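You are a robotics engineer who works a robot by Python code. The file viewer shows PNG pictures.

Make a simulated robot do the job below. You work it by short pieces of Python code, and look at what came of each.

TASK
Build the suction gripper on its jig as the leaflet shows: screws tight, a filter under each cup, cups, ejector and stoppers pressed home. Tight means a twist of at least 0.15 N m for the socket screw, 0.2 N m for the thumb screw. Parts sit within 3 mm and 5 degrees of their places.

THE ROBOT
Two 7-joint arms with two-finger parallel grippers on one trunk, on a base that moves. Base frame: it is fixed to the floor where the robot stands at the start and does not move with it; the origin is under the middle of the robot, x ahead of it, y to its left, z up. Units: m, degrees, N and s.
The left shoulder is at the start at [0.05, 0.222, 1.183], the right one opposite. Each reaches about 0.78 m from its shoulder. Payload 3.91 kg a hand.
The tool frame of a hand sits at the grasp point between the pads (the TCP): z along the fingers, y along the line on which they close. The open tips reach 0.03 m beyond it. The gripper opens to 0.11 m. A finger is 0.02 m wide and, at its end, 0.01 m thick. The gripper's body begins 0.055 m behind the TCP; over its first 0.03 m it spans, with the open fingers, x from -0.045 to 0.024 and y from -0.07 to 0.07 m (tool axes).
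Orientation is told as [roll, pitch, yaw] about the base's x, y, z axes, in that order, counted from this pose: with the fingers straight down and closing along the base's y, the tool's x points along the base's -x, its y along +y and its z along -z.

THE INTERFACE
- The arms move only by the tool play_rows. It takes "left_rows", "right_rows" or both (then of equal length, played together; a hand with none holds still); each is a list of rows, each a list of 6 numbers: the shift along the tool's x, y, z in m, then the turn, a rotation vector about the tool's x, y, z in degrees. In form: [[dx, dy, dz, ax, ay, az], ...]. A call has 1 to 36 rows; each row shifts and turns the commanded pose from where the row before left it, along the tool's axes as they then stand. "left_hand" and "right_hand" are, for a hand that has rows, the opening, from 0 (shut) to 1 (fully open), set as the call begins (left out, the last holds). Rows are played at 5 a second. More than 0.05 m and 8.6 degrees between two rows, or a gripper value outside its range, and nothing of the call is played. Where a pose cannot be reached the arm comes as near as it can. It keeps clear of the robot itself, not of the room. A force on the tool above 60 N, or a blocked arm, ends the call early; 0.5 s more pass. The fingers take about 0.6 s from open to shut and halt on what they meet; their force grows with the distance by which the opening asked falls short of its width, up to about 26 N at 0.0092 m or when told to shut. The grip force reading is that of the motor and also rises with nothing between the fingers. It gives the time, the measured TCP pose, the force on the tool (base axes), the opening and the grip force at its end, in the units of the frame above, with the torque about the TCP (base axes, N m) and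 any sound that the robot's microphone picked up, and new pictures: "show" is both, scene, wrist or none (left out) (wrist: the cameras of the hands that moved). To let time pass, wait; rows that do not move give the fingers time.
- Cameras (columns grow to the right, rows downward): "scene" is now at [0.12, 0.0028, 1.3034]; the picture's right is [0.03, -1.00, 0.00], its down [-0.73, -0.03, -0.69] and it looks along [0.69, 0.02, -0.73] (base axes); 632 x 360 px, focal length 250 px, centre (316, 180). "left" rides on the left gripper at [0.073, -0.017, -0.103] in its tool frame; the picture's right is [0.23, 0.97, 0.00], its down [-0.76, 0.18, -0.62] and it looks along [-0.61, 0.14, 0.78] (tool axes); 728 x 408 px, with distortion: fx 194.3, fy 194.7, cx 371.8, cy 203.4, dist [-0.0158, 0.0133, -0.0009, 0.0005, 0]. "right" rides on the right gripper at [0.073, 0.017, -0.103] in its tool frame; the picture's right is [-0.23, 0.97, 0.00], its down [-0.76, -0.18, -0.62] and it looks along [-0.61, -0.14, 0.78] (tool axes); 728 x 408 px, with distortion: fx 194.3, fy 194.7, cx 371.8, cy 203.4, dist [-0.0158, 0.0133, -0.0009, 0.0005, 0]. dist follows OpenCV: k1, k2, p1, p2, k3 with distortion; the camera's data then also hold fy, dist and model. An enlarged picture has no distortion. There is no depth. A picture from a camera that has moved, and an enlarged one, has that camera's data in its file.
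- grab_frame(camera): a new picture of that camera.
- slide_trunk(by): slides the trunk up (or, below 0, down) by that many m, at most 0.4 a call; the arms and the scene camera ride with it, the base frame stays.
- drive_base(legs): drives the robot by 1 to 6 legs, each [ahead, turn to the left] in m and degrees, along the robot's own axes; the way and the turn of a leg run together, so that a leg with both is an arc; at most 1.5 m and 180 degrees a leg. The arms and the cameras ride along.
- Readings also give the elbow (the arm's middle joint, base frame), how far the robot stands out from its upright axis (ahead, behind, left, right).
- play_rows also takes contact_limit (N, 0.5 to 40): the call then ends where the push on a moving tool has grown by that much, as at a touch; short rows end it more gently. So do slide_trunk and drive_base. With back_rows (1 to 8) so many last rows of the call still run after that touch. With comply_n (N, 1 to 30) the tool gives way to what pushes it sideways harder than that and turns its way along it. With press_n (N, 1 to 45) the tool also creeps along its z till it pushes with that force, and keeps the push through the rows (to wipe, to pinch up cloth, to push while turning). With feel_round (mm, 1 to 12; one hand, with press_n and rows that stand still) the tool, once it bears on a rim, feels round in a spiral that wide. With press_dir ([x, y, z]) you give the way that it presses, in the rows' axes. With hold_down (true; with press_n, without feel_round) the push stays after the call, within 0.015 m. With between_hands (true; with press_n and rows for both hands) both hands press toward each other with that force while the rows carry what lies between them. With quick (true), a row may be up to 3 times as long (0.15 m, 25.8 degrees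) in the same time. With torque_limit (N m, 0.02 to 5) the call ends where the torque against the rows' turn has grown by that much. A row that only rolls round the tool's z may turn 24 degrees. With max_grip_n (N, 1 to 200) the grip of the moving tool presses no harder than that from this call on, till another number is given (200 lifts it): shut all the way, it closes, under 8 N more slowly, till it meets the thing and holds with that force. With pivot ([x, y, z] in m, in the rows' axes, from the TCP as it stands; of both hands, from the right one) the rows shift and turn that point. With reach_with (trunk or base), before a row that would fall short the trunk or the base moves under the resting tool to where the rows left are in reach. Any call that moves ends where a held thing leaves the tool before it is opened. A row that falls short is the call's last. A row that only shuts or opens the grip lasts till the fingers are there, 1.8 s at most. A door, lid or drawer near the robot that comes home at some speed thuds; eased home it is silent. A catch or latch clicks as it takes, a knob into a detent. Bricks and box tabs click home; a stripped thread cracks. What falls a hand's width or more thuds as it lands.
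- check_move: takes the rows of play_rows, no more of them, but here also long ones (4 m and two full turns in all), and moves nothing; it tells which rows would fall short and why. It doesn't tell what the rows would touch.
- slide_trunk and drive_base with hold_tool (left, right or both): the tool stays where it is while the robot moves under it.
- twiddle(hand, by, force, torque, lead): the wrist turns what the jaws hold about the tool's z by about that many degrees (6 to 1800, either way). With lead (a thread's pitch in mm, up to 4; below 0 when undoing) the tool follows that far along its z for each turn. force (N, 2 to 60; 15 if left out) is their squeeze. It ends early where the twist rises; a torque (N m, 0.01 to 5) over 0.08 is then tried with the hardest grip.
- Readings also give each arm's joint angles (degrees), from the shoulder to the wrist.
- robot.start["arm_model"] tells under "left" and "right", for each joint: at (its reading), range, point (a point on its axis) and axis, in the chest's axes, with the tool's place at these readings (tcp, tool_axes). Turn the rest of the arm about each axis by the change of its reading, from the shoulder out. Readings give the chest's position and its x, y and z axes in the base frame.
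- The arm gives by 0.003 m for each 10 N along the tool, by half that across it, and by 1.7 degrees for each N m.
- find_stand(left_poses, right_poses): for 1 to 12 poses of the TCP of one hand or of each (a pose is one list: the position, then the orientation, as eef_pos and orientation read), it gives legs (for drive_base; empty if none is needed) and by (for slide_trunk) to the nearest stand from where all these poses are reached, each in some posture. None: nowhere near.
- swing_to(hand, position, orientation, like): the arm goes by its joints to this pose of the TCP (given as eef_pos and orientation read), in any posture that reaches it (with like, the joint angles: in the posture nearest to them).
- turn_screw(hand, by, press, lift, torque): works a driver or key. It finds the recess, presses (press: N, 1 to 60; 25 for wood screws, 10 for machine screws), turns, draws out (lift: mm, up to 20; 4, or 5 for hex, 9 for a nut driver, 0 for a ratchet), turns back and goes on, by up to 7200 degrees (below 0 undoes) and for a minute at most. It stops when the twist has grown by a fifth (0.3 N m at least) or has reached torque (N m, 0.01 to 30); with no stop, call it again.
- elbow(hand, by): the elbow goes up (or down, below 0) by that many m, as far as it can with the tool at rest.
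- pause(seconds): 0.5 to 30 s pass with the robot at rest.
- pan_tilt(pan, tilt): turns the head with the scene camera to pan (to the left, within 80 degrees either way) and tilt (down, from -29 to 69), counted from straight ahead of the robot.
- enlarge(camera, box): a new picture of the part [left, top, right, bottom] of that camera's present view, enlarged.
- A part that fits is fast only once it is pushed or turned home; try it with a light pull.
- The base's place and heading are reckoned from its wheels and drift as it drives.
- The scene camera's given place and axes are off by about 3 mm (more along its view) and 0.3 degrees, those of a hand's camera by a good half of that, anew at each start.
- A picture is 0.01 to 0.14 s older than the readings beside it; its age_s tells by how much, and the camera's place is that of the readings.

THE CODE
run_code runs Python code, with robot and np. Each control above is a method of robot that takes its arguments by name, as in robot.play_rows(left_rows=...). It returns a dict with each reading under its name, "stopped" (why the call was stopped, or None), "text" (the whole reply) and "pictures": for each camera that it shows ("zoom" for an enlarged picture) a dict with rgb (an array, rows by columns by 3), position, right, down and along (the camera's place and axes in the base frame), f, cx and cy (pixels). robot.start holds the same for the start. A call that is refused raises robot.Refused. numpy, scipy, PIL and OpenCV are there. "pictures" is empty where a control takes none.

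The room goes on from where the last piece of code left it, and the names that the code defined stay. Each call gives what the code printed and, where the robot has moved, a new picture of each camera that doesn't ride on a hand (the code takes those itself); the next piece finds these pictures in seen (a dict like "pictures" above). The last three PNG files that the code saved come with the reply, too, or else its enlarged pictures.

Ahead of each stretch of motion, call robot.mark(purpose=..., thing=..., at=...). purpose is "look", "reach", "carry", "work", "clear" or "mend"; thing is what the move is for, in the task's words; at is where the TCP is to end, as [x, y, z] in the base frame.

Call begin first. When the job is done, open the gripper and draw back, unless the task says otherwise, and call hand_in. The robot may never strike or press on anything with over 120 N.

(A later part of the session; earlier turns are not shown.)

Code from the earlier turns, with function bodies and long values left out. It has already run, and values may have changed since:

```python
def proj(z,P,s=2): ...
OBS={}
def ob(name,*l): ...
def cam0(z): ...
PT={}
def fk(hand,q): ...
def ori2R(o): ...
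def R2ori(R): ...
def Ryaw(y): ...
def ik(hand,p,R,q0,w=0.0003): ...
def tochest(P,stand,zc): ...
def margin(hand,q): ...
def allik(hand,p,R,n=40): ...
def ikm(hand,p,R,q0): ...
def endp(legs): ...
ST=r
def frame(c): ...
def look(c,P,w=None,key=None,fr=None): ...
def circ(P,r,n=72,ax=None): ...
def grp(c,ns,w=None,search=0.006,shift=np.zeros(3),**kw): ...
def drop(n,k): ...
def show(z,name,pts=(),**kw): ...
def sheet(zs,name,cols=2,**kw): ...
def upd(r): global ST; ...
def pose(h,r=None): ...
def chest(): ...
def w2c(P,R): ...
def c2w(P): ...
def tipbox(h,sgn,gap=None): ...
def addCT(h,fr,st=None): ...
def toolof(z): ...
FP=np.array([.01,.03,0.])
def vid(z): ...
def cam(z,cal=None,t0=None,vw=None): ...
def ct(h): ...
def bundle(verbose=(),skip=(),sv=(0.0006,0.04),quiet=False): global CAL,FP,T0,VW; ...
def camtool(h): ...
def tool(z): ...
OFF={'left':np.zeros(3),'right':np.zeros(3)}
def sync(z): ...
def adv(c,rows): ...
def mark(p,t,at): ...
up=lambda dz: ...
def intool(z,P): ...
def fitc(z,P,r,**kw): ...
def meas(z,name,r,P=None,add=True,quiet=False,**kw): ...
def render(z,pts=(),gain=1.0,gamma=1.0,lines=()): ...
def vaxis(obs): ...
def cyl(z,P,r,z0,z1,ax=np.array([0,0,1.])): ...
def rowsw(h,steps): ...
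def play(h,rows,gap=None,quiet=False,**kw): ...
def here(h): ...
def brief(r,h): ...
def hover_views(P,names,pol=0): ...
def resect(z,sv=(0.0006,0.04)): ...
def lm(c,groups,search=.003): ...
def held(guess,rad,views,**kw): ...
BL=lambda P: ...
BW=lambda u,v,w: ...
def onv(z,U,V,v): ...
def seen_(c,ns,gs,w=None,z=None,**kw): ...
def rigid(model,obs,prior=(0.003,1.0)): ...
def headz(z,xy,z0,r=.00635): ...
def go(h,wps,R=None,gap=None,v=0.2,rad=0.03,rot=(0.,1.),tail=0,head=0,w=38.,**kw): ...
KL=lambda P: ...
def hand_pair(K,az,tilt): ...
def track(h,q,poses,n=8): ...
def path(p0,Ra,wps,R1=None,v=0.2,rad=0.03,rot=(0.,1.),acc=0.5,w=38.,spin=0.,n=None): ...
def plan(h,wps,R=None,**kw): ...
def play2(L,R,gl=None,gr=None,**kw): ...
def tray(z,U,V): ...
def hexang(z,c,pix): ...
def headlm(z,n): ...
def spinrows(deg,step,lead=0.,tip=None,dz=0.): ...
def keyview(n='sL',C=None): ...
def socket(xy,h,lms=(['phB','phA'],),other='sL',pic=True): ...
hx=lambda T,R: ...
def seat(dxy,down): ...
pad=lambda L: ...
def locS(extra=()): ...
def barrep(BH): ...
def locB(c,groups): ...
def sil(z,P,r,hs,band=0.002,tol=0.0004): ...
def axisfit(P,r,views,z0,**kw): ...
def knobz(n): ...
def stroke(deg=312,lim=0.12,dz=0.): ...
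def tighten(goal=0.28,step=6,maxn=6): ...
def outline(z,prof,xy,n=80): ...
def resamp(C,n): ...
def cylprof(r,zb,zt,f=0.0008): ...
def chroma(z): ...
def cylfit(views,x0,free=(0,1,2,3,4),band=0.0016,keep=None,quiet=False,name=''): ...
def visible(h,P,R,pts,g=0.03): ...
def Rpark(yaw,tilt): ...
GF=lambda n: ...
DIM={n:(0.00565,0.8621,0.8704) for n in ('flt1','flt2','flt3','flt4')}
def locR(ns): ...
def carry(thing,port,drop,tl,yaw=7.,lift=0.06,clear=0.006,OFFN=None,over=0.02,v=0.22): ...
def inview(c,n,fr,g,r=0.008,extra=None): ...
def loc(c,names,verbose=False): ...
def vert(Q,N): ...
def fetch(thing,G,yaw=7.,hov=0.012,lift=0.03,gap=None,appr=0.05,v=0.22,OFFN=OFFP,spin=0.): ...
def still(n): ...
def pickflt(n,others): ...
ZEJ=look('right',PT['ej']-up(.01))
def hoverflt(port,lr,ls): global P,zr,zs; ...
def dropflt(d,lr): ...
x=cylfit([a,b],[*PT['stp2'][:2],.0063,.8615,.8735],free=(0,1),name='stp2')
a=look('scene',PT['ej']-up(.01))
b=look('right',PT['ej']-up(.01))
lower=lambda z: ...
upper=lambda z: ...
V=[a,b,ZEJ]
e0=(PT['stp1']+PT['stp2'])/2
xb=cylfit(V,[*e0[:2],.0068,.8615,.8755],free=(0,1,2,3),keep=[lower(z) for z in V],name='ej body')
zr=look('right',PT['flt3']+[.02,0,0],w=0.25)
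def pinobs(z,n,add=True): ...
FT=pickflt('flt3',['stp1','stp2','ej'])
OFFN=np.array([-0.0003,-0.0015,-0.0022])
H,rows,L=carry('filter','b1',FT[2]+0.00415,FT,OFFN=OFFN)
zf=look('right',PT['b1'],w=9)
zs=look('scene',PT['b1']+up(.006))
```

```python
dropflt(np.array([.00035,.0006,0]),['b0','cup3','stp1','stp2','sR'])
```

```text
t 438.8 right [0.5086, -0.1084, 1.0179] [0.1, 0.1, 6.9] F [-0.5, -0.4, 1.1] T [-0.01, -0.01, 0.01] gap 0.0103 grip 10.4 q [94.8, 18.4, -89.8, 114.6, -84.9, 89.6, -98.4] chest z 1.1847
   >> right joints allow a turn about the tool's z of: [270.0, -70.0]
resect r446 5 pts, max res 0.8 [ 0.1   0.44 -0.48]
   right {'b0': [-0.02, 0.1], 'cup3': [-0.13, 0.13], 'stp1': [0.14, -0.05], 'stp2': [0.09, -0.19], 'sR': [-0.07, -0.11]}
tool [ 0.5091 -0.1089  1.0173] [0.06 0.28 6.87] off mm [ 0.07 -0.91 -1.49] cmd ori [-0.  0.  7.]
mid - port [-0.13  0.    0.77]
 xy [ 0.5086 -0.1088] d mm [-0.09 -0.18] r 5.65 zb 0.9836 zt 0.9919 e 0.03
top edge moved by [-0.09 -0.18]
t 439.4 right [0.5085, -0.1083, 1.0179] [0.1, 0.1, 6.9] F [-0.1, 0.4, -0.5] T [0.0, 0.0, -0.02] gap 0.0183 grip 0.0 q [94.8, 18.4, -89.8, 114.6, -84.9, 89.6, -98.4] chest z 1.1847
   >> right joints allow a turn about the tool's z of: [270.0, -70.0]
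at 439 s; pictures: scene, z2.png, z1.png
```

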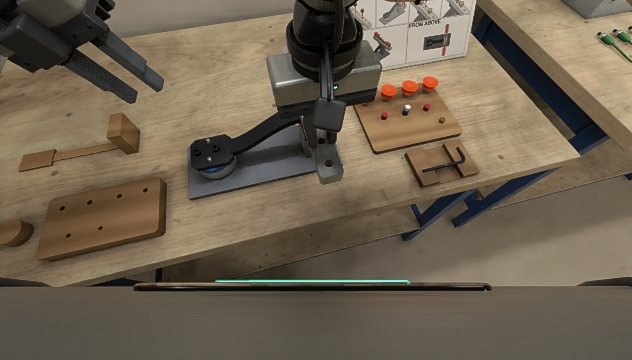

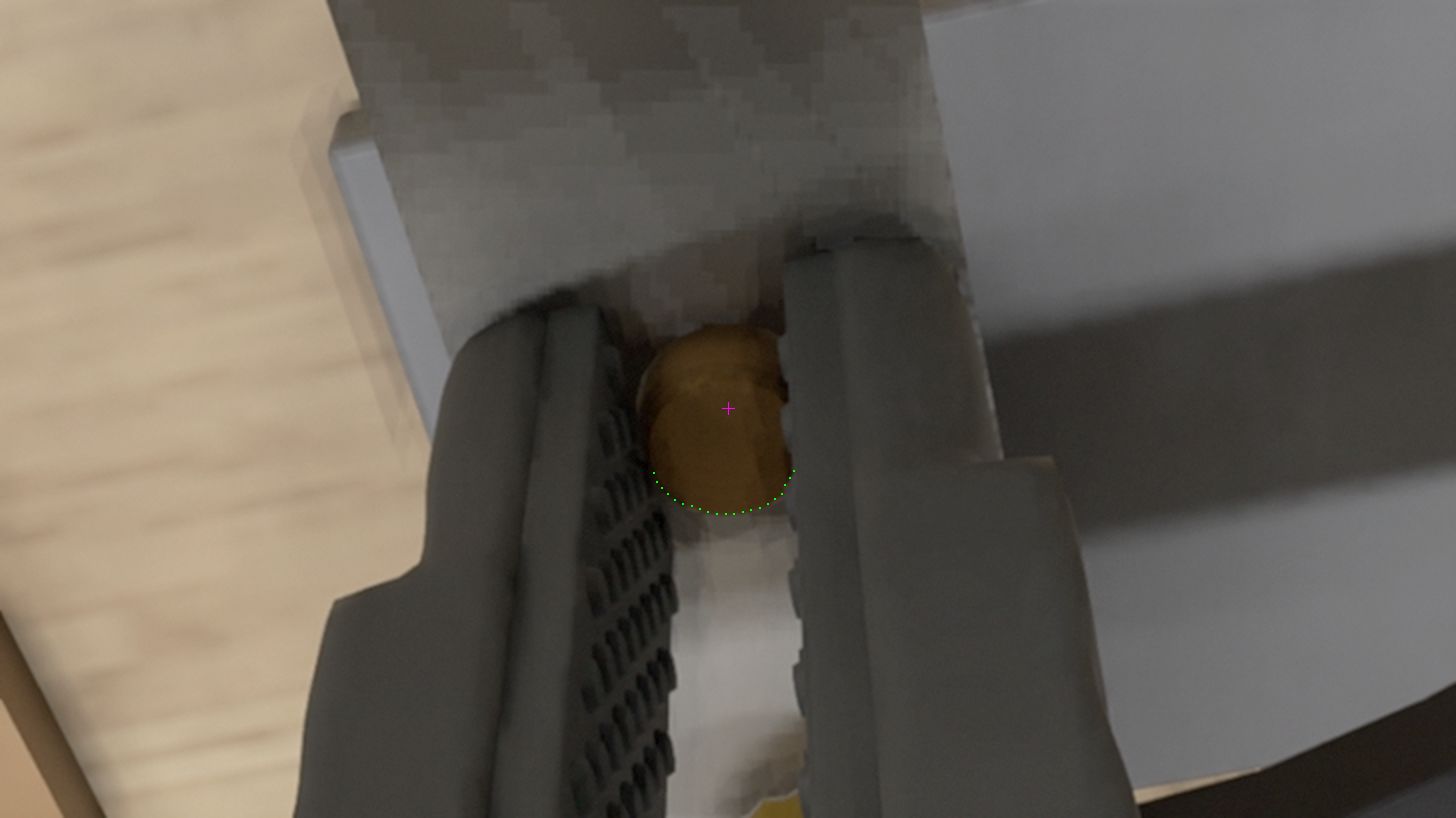

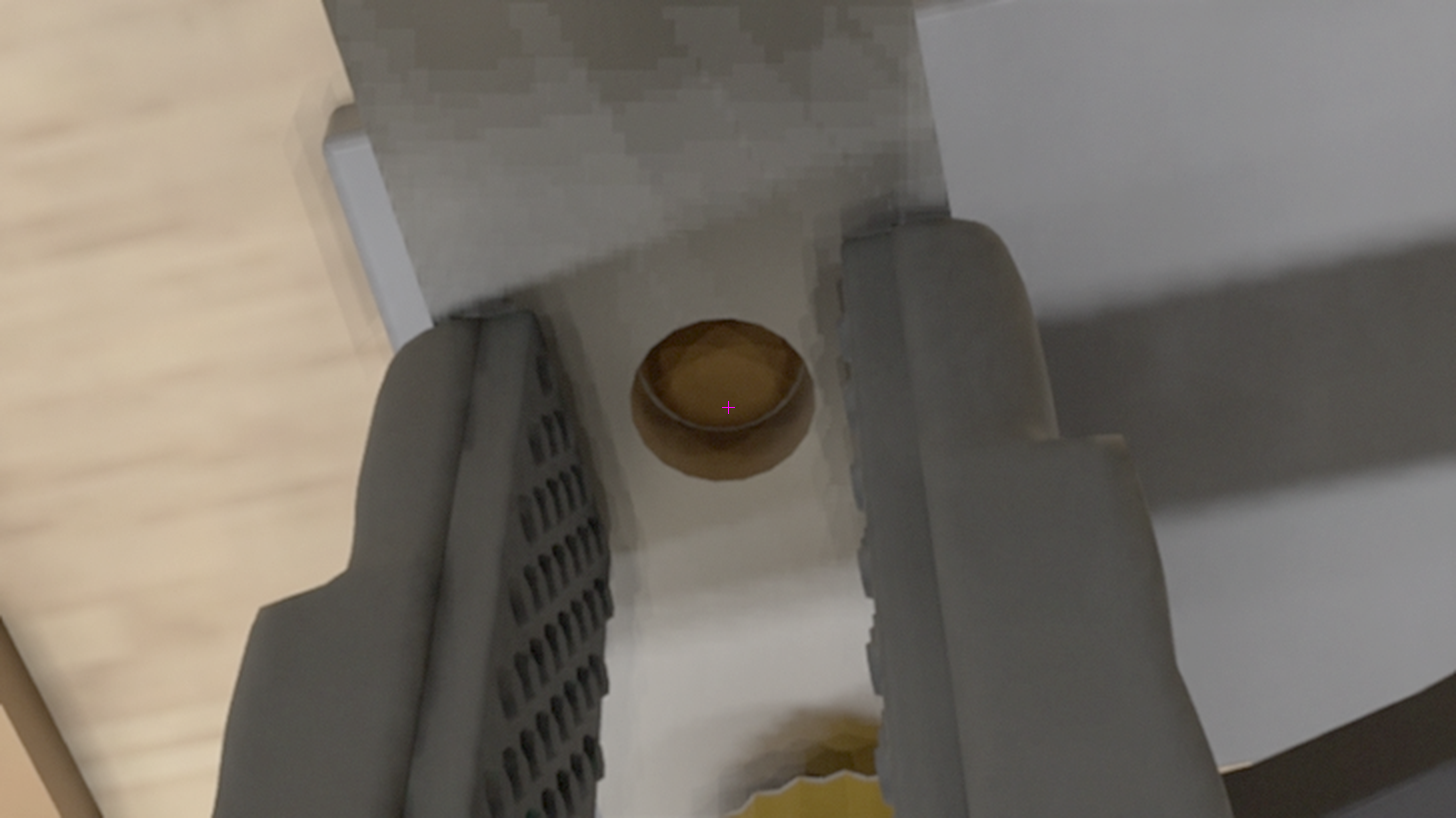

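```python
still('flt4')
fetch('filter',GF('flt4'),OFFN=np.array([-0.0003,-0.0014,-0.0019]),yaw=2.)
zr=look('right',PT['flt4']+[.02,0.02,0],w=0.28); show(zr,'z2.png',[PT[n] for n in 'flt4 stp1 stp2 ej'.split()],gamma=.8)
```

```text
flt4 s450 xy [ 0.6161 -0.3896] d mm [0.24 0.08] r 5.65 zb 0.8621 zt 0.8704 e 0.03
15 every row is in reach
t 442.9 right [0.6149, -0.3896, 0.9076] [0.2, 0.0, 1.8] F [0.3, -0.3, 0.1] T [0.03, -0.03, 0.05] gap 0.0183 grip 0.1 q [82.3, 52.5, -95.3, 93.5, -95.3, 78.9, -147.9] chest z 1.1846
   >> right joints allow a turn about the tool's z of: [320.0, -20.0]
at 443 s; pictures: scene, z2.png
```

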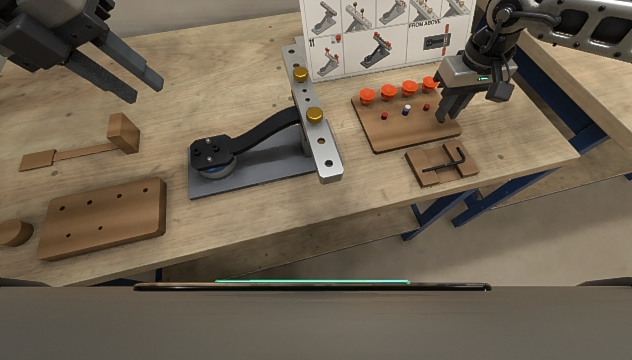

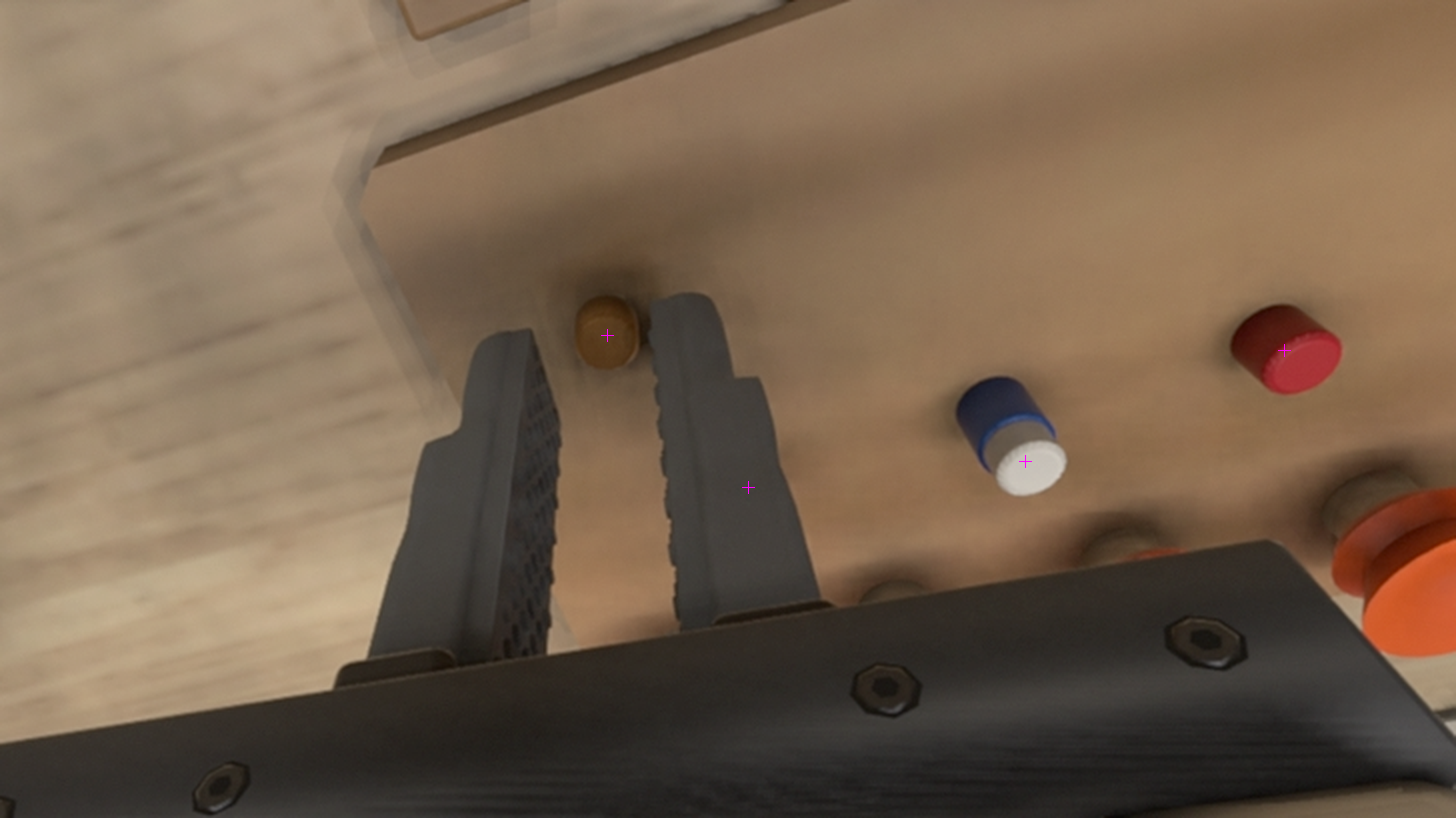

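```python
FT=pickflt('flt4',['stp1','ej'])
assert 0.0095<ST['right_finger_gap']<0.0112
OFFN=np.array([0.0,-0.001,-0.0014])
H,rows,L=carry('filter','b0',FT[2]+0.00415,FT,OFFN=OFFN); print(L)
mark('carry','filter',H)
play('right',rows+[[0]*6]); OFF['right']=OFFN.copy()
zf=look('right',PT['b0'],w=9); show(zf,'z3.png',[PT[n] for n in 'b0 b1 b3 b4 b5 stp1 stp2 ej cup1 cup2 cup3 cup4 sL sR phA phB'.split()],gamma=.8)
zs=look('scene',PT['b0']+up(.006)); show(zs,'z2.png',[PT['b0']],gamma=.7)
zl=look('left',PT['b0']+up(.006)); show(zl,'z1.png',[PT['b0']],gamma=.7)
```

```text
resect r454 3 pts, max res 1.3 [0.21 0.33 0.28]
   right {'flt4': [-0.17, 0.01], 'stp1': [0.1, 0.01], 'ej': [0.05, 0.04]}
tool [ 0.6156 -0.3903  0.9083] [0.14 0.1  1.85] off mm [-0.58 -1.96 -1.88] cmd ori [-0.  0.  2.]
t 444.4 right [0.6144, -0.3889, 0.8959] [0.2, 0.0, 1.8] F [-0.8, 0.2, 0.1] T [0.01, -0.01, 0.0] gap 0.0106 grip 12.4 q [81.0, 52.0, -95.7, 92.7, -96.1, 77.5, -147.8] chest z 1.1846
   >> right joints allow a turn about the tool's z of: [320.0, -20.0]
resect r456 2 pts, max res 0.3 [ 0.51  0.4  -0.17]
   right {'stp1': [0.02, 0.02], 'ej': [-0.04, -0.03]}
tool [ 0.6157 -0.3894  0.8968] [0.15 0.13 1.82] off mm [-0.78 -1.6  -1.4 ] cmd ori [-0.  0.  2.]
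flt4 r457 xy [ 0.6157 -0.3891] d mm [-0.19  0.65] r 5.65 zb 0.8621 zt 0.8704 e 0.09
in tool [-0.08  0.21 30.53]
15 every row is in reach
[[0.616, -0.389, 0.908], [0.616, -0.389, 0.932], [0.612, -0.384, 0.952], [0.603, -0.371, 0.965], [0.588, -0.348, 0.975], [0.566, -0.316, 0.989], [0.544, -0.284, 1.003], [0.522, -0.251, 1.018], [0.501, -0.22, 1.032], [0.485, -0.191, 1.041], [0.475, -0.164, 1.047], [0.471, -0.139, 1.048], [0.469, -0.121, 1.046], [0.468, -0.115, 1.035], [0.468, -0.114, 1.028]]
t 447.7 right [0.4684, -0.1136, 1.0272] [-0.2, 0.2, 7.0] F [0.2, -0.2, -0.4] T [0.02, 0.0, 0.01] gap 0.0105 grip 12.5 q [96.1, 19.4, -88.3, 122.9, -82.9, 90.1, -91.0] chest z 1.1856
   >> right joints allow a turn about the tool's z of: [310.0, -80.0]
at 448 s; pictures: scene, z3.png, z2.png, z1.png
```

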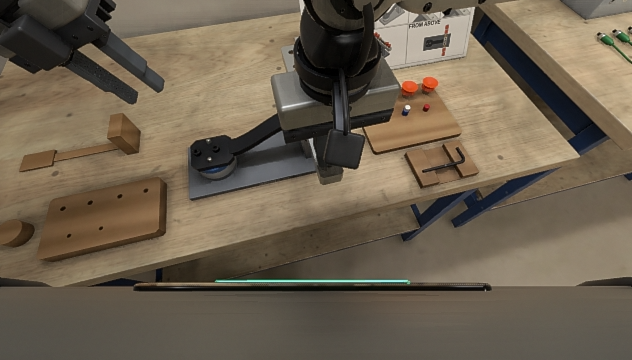

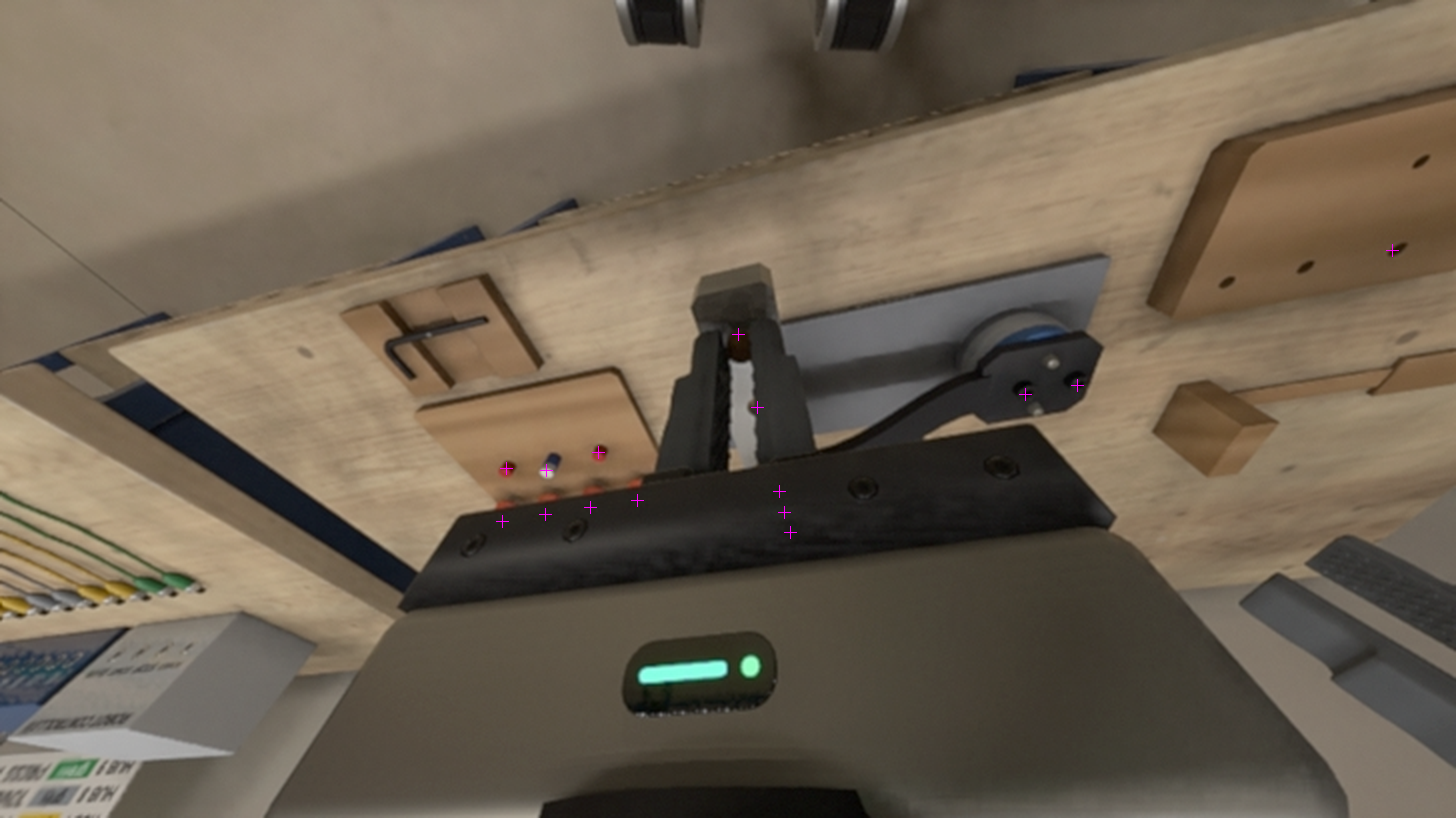

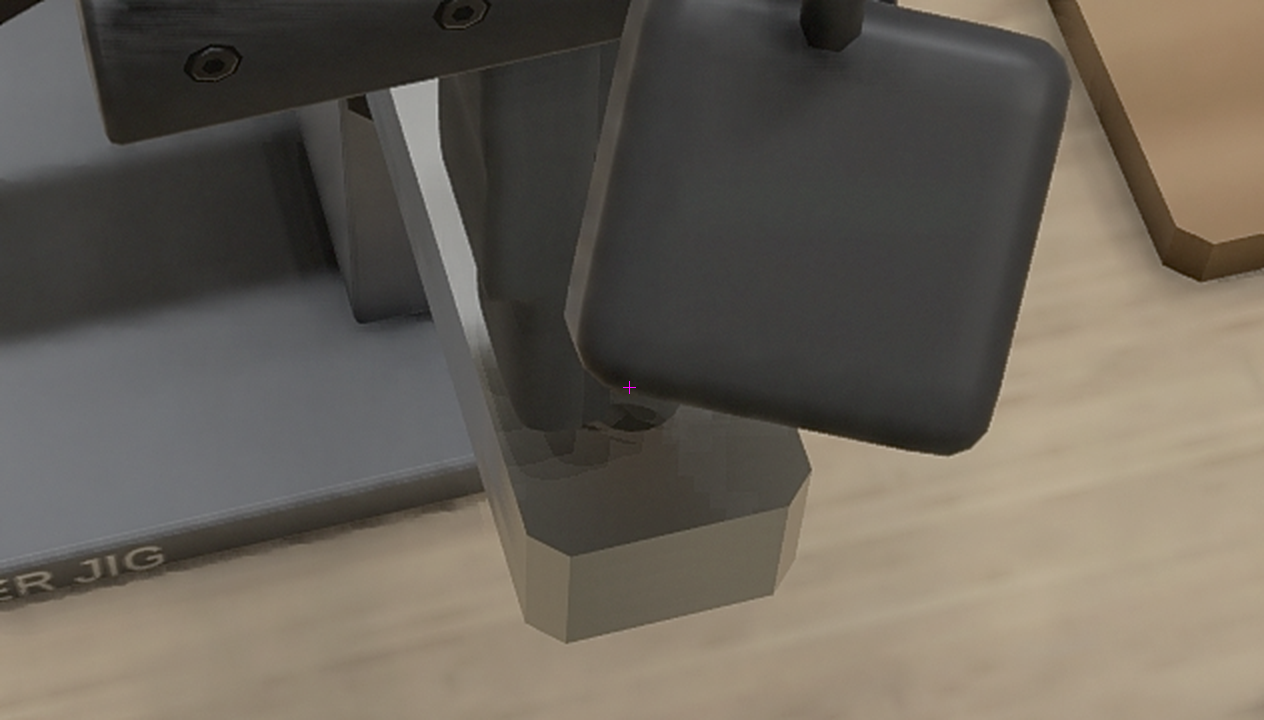

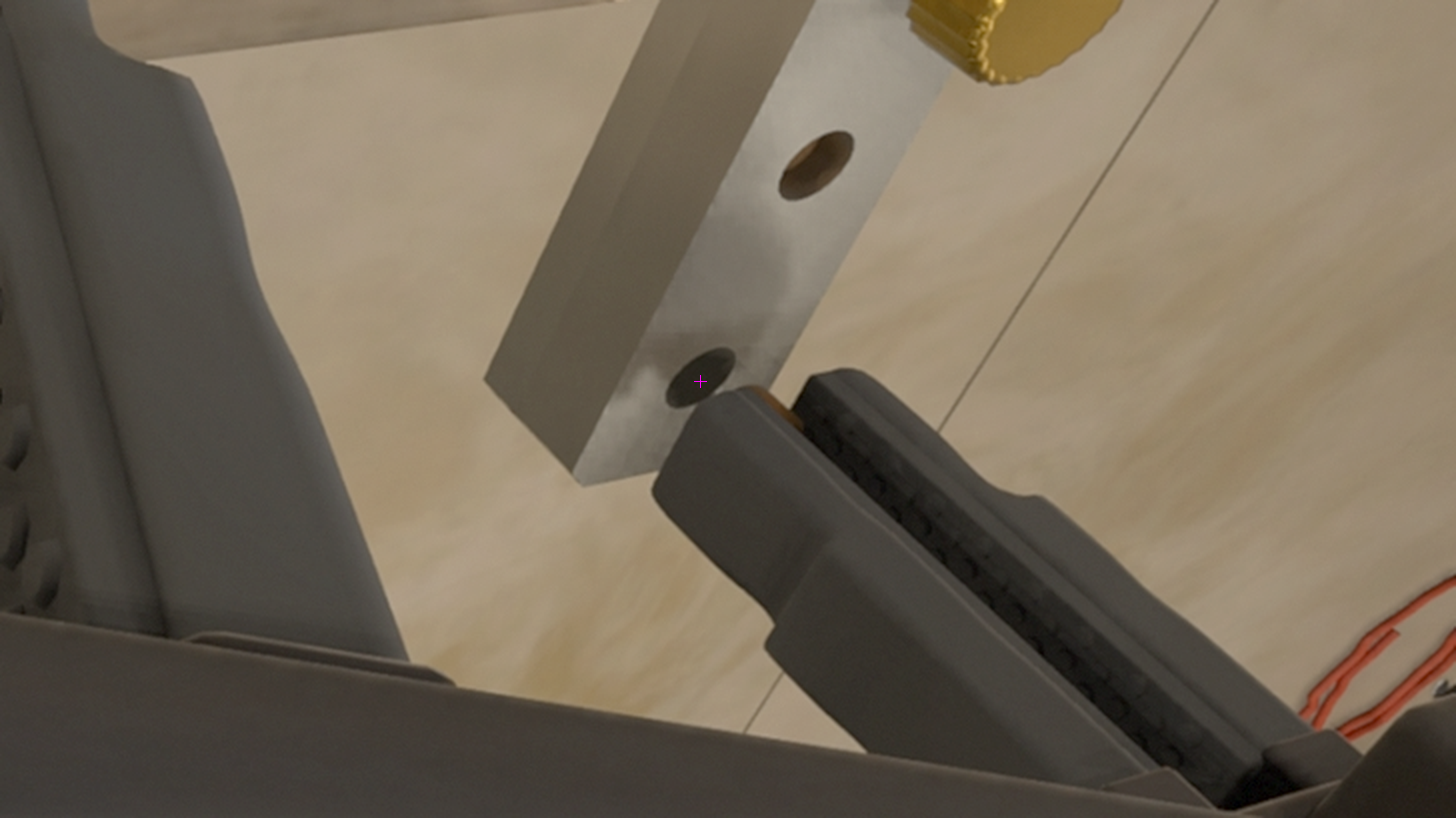

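```python
P=PT['b0']
def portarc(port,r=.00605,arc=(140,235)):
    z=look('right',PT[port]+up(.004)); Q=PT[port]
    for b in (.0012,.0006): Q,rr,e=fitc(z,Q,r,pol=0,search=0,band=b,arc=arc,fixr=True)
    print('port arc',((Q-PT[port])*1000).round(2),round(e,2)); OBS[port]=OBS.get(port,[])+[(z['key'],*proj(z,Q))]; resect(z); return z
z=loc('right',['stp1','stp2','ej','sR','sL','phB']); zr=portarc('b0'); sync(zr)
pr,Rr=tool(zr); Pm=pr+Rr@FT; d1=Pm-P; print('by hand camera: mid - port',(d1*1000).round(2))
x=cylfit([zr],[*Pm[:2],.00565,Pm[2]-.00415,Pm[2]+.00415],free=(0,1),band=.001,keep=[vert]); print('fit',((x[:2]-P[:2])*1000).round(2))
loc('left',['b0','b1','b3','b5','b8','sR'])
g=ST['right_finger_gap']; print(FP)
cor=[pr+Rr@np.array([sx*FP[0],sy*(g/2+FP[2]),zz_]) for sx in (-1,1) for sy in (-1,1) for zz_ in (FP[1],0.0)]
zl=look('left',P+up(.012)); show(zl,'z2.png',cor+[P],gamma=.6); show(zr,'z1.png',[P,P+up(.006),P+up(.014)],gamma=.7)
```

```text
resect r466 6 pts, max res 1.4 [-1.05  0.06  0.82]
   right {'stp1': [0.29, -0.18], 'stp2': [0.03, 0.08], 'ej': [0.07, 0.0], 'sR': [-0.25, -0.18], 'sL': [-0.19, -0.03], 'phB': [0.14, 0.17]}
port arc [-0.12 -0.19  0.  ] 0.02
resect r467 7 pts, max res 1.4 [-0.88  0.17  0.79]
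tool [ 0.4693 -0.1135  1.0281] [-0.13  0.34  6.9 ] off mm [ 0.26 -0.73 -0.95] cmd ori [-0.  0.  7.]
by hand camera: mid - port [ 0.09  0.19 10.6 ]
 xy [ 0.4693 -0.1135] d mm [ 0.13 -0.14] r 5.65 zb 0.9934 zt 1.0017 e 0.12
fit [0.22 0.05]
resect l473 6 pts, max res 1.6 [0.35 0.35 0.56]
   left {'b0': [-0.05, 0.05], 'b1': [-0.08, 0.02], 'b3': [0.03, 0.05], 'b5': [0.1, 0.09], 'b8': [0.06, 0.15], 'sR': [-0.2, -0.17]}
[0.0097 0.03   0.0009]
at 448 s; pictures: z2.png, z1.png
```

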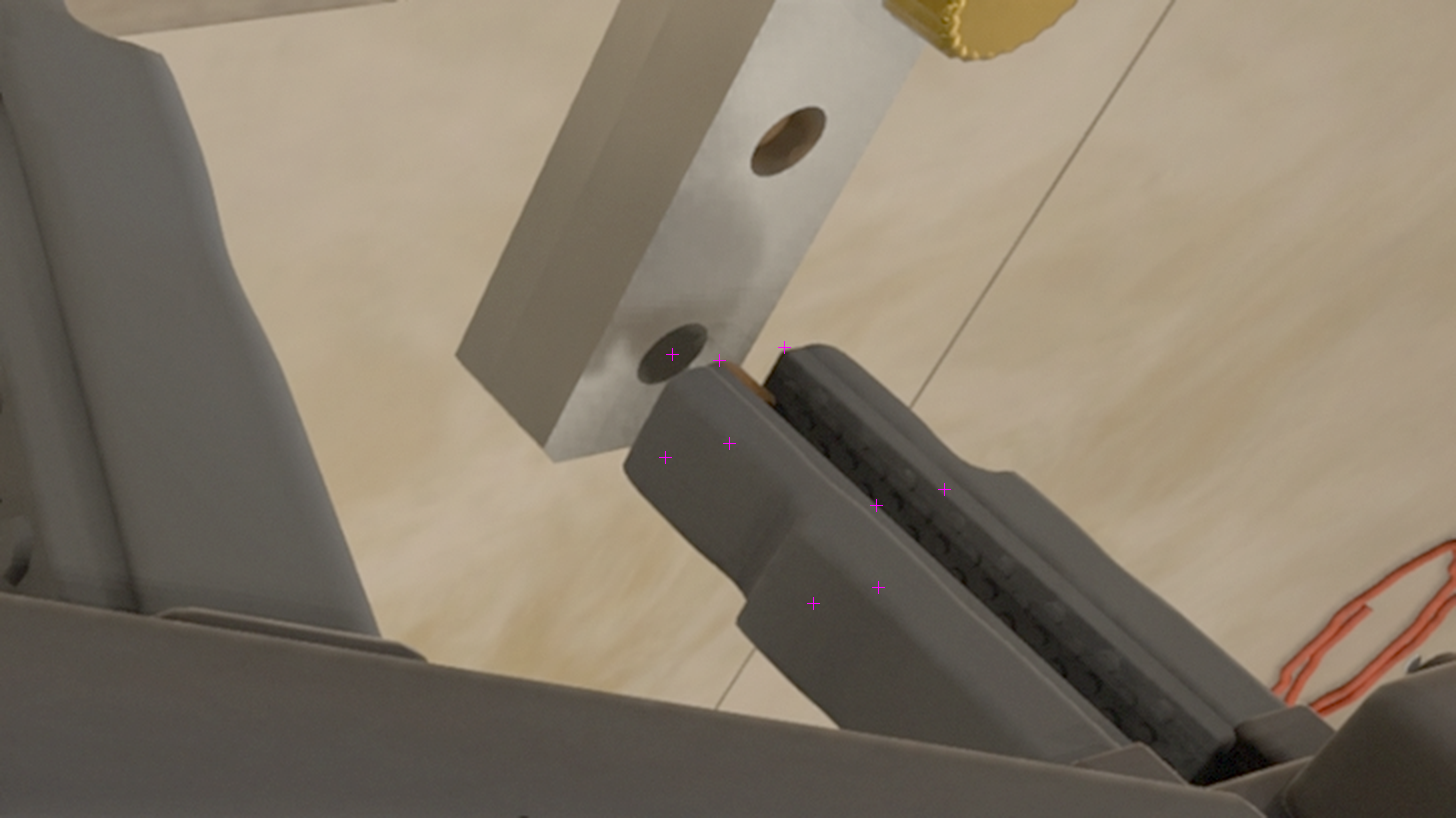

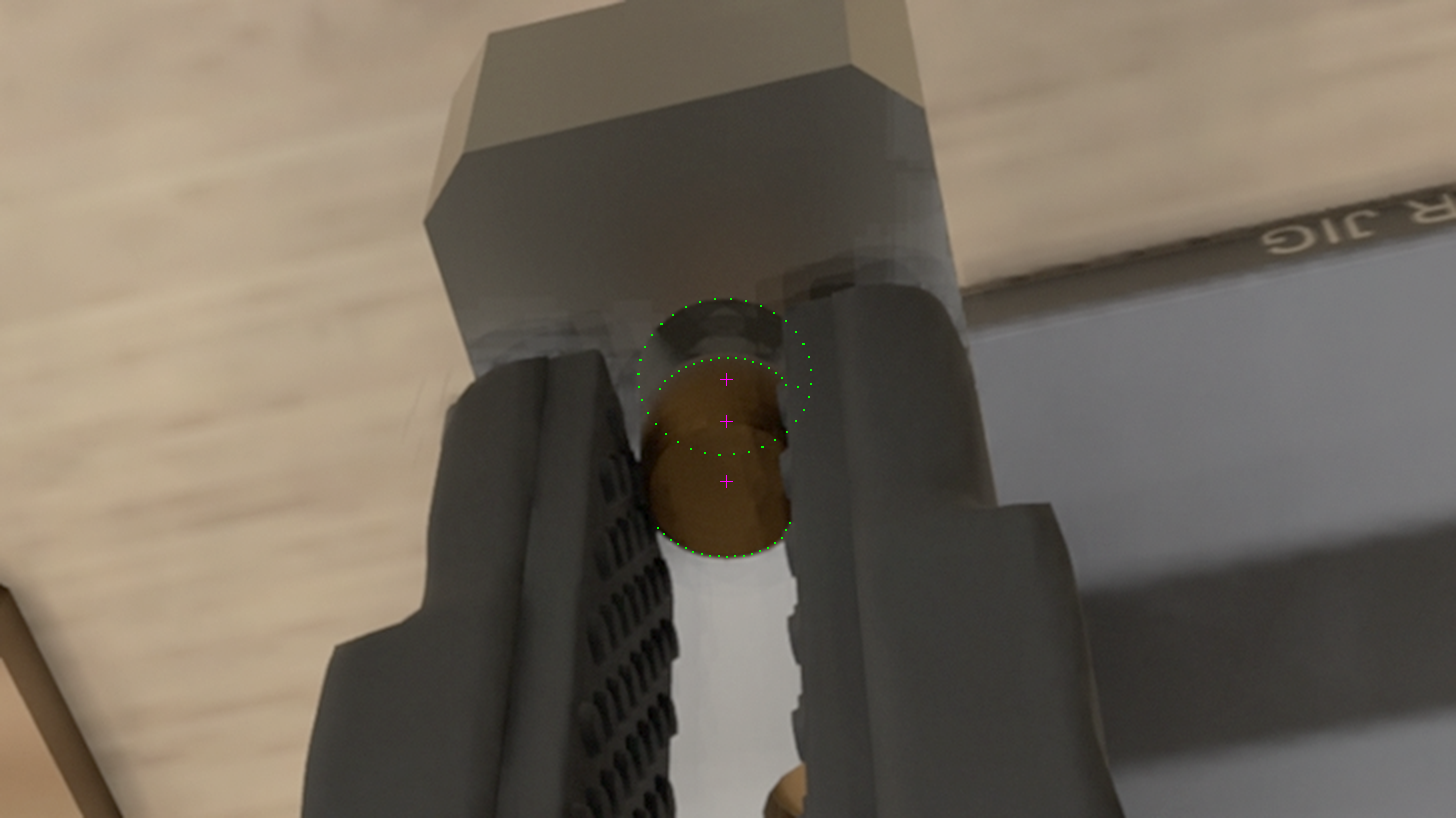

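```python
dropflt(np.array([.0001,.0002,0]),['stp1','stp2','ej','sR','sL','phB'])
```

```text
t 448.8 right [0.468, -0.114, 1.0195] [-0.2, 0.2, 7.1] F [1.2, 0.0, 0.1] T [0.01, 0.0, -0.02] gap 0.0105 grip 13.0 q [95.0, 19.5, -89.5, 123.1, -84.6, 89.4, -90.9] chest z 1.1856
   >> right joints allow a turn about the tool's z of: [310.0, -80.0]
phB r480 d [ 0.61 -0.09] r 4.51 e 0.05 REJECTED
resect r480 5 pts, max res 0.9 [ 0.11  0.29 -0.16]
   right {'stp1': [0.04, 0.04], 'stp2': [-0.15, 0.07], 'ej': [-0.08, -0.01], 'sR': [0.16, 0.03], 'sL': [-0.06, 0.0]}
tool [ 0.469  -0.1133  1.0176] [-0.11  0.23  6.88] off mm [ 0.07 -0.35 -1.17] cmd ori [-0.  0.  7.]
mid - port [-0.15  0.38  0.16]
 xy [ 0.4688 -0.1134] d mm [-0.07 -0.27] r 5.65 zb 0.9830 zt 0.9913 e 0.06
top edge moved by [-0.07 -0.27]
t 449.1 right [0.468, -0.114, 1.0194] [-0.2, 0.2, 7.1] F [-0.2, 1.1, -1.0] T [-0.01, 0.04, 0.03] gap 0.0183 grip 0.1 q [95.0, 19.5, -89.5, 123.2, -84.6, 89.4, -90.9] chest z 1.1856
   >> right joints allow a turn about the tool's z of: [310.0, -80.0]
at 449 s; pictures: scene, z2.png, z1.png
```

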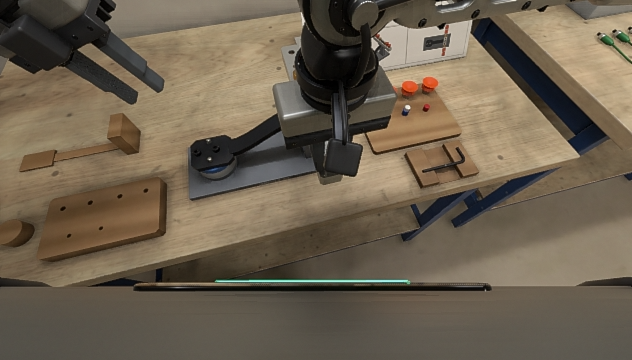

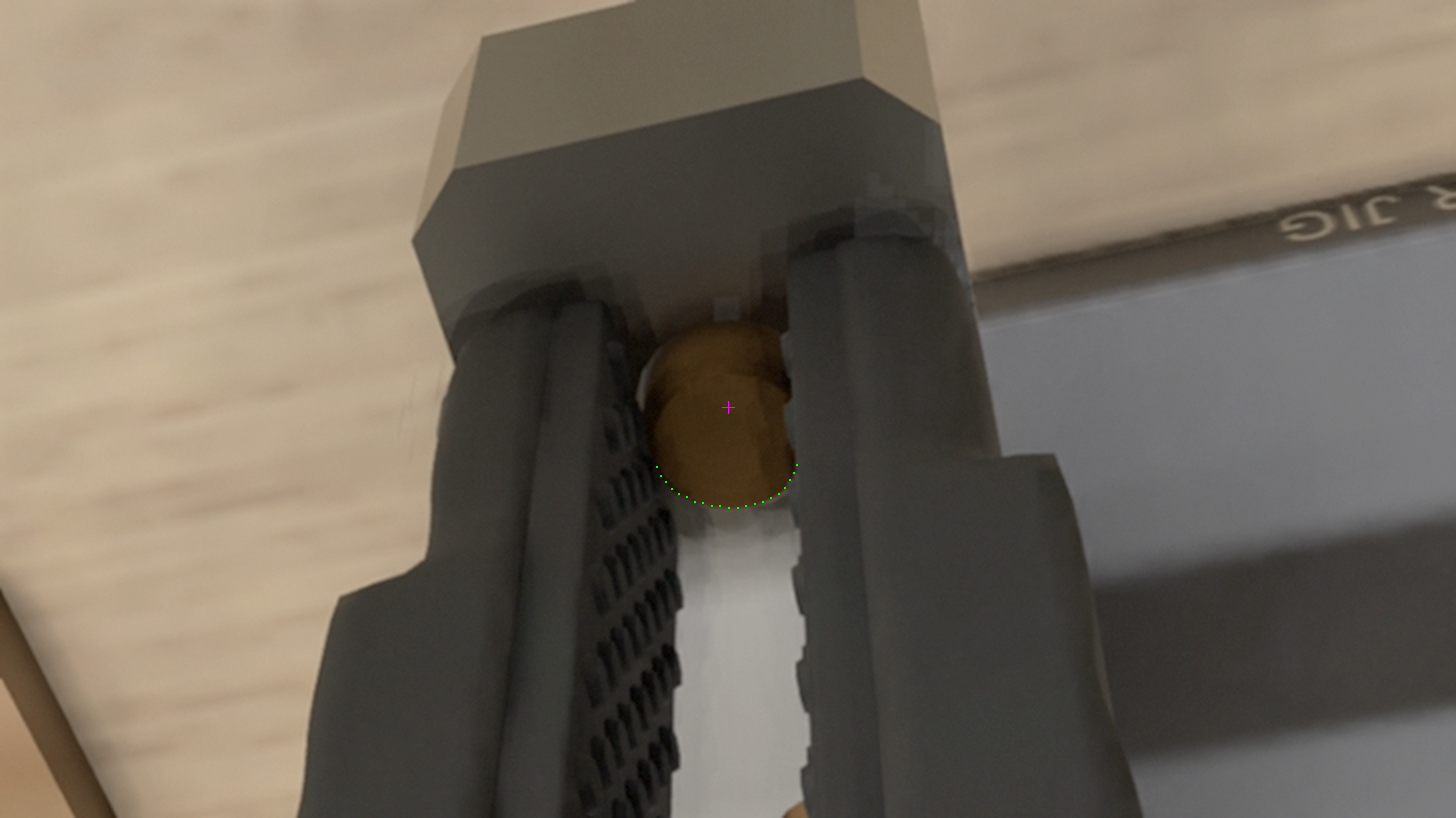

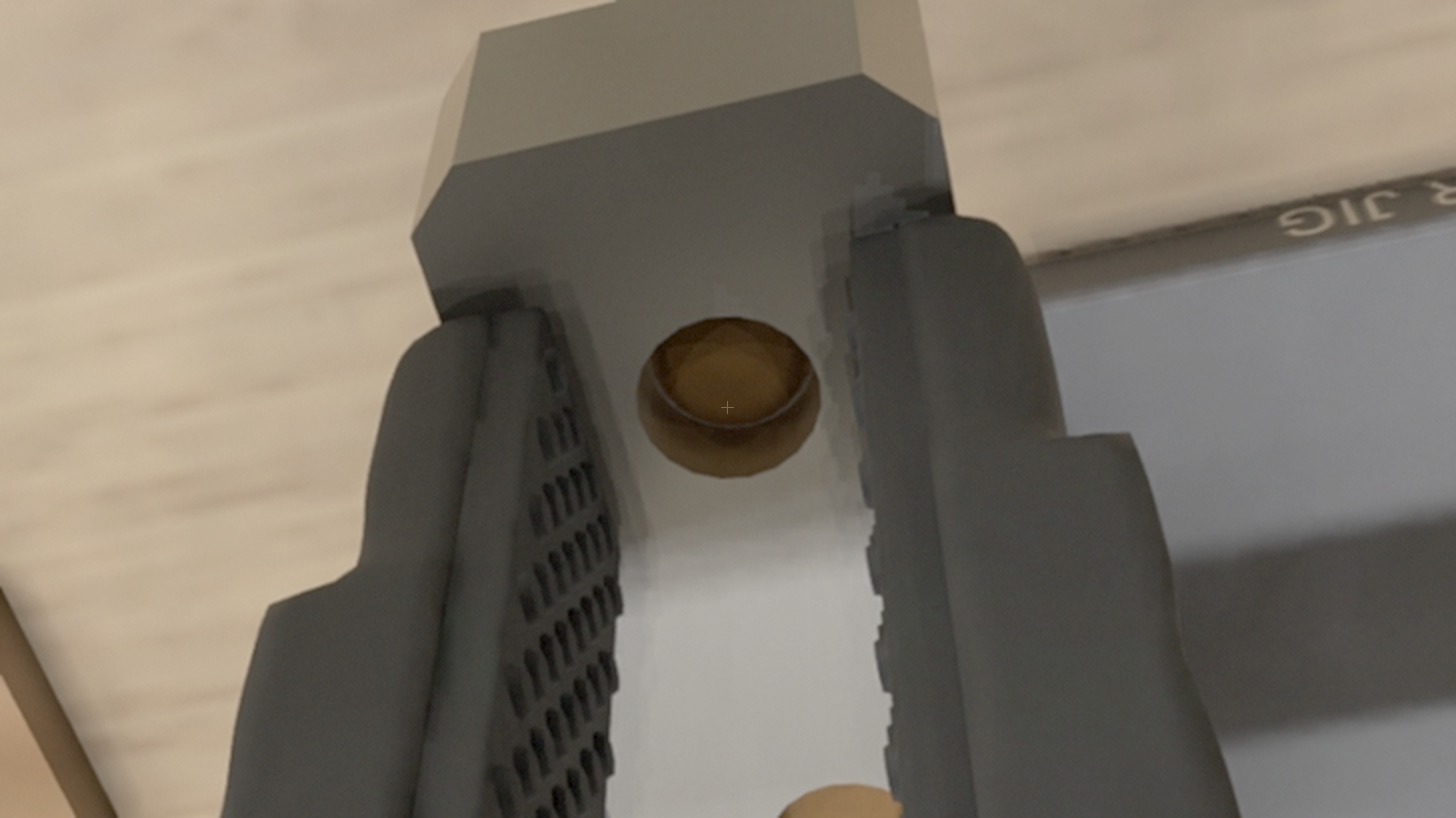

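```python
still('ej')
GE=np.r_[PT['ej'][:2],0.862+0.0045+0.030]
fetch('ejector',GE,hov=0.022,gap=0.024,OFFN=np.array([-0.0003,-0.0014,-0.0019]),appr=0.04)
zr=look('right',PT['ej'],w=0.22); show(zr,'z2.png',[PT[n] for n in 'stp1 stp2 ej'.split()],gamma=.8)
z=loc('right',['stp1','stp2','ej']); sync(z)
zs=look('scene',np.array([0.87,-0.27,0.98]),w=0.35); show(zs,'z1.png')
```

```text
ej s484 xy [ 0.6492 -0.3183] d mm [0.13 0.01] r 6.00 zb 0.8770 zt 0.8836 e 0.03
15 every row is in reach
t 452.4 right [0.6487, -0.3184, 0.9163] [-0.2, 0.4, 6.9] F [1.1, -0.1, 0.0] T [0.02, 0.03, -0.01] gap 0.024 grip 0.1 q [83.6, 39.8, -94.5, 87.9, -94.5, 81.7, -146.0] chest z 1.1803
   >> right joints allow a turn about the tool's z of: [320.0, -20.0]
resect r488 3 pts, max res 1.4 [-0.88 -0.03 -0.57]
   right {'stp1': [0.16, -0.03], 'stp2': [-0.14, 0.0], 'ej': [-0.02, 0.12]}
tool [ 0.6484 -0.3185  0.9179] [-0.03  0.36  6.91] off mm [-0.93 -1.52 -2.52] cmd ori [-0.  0.  7.]
at 452 s; pictures: scene, z2.png, z1.png
```

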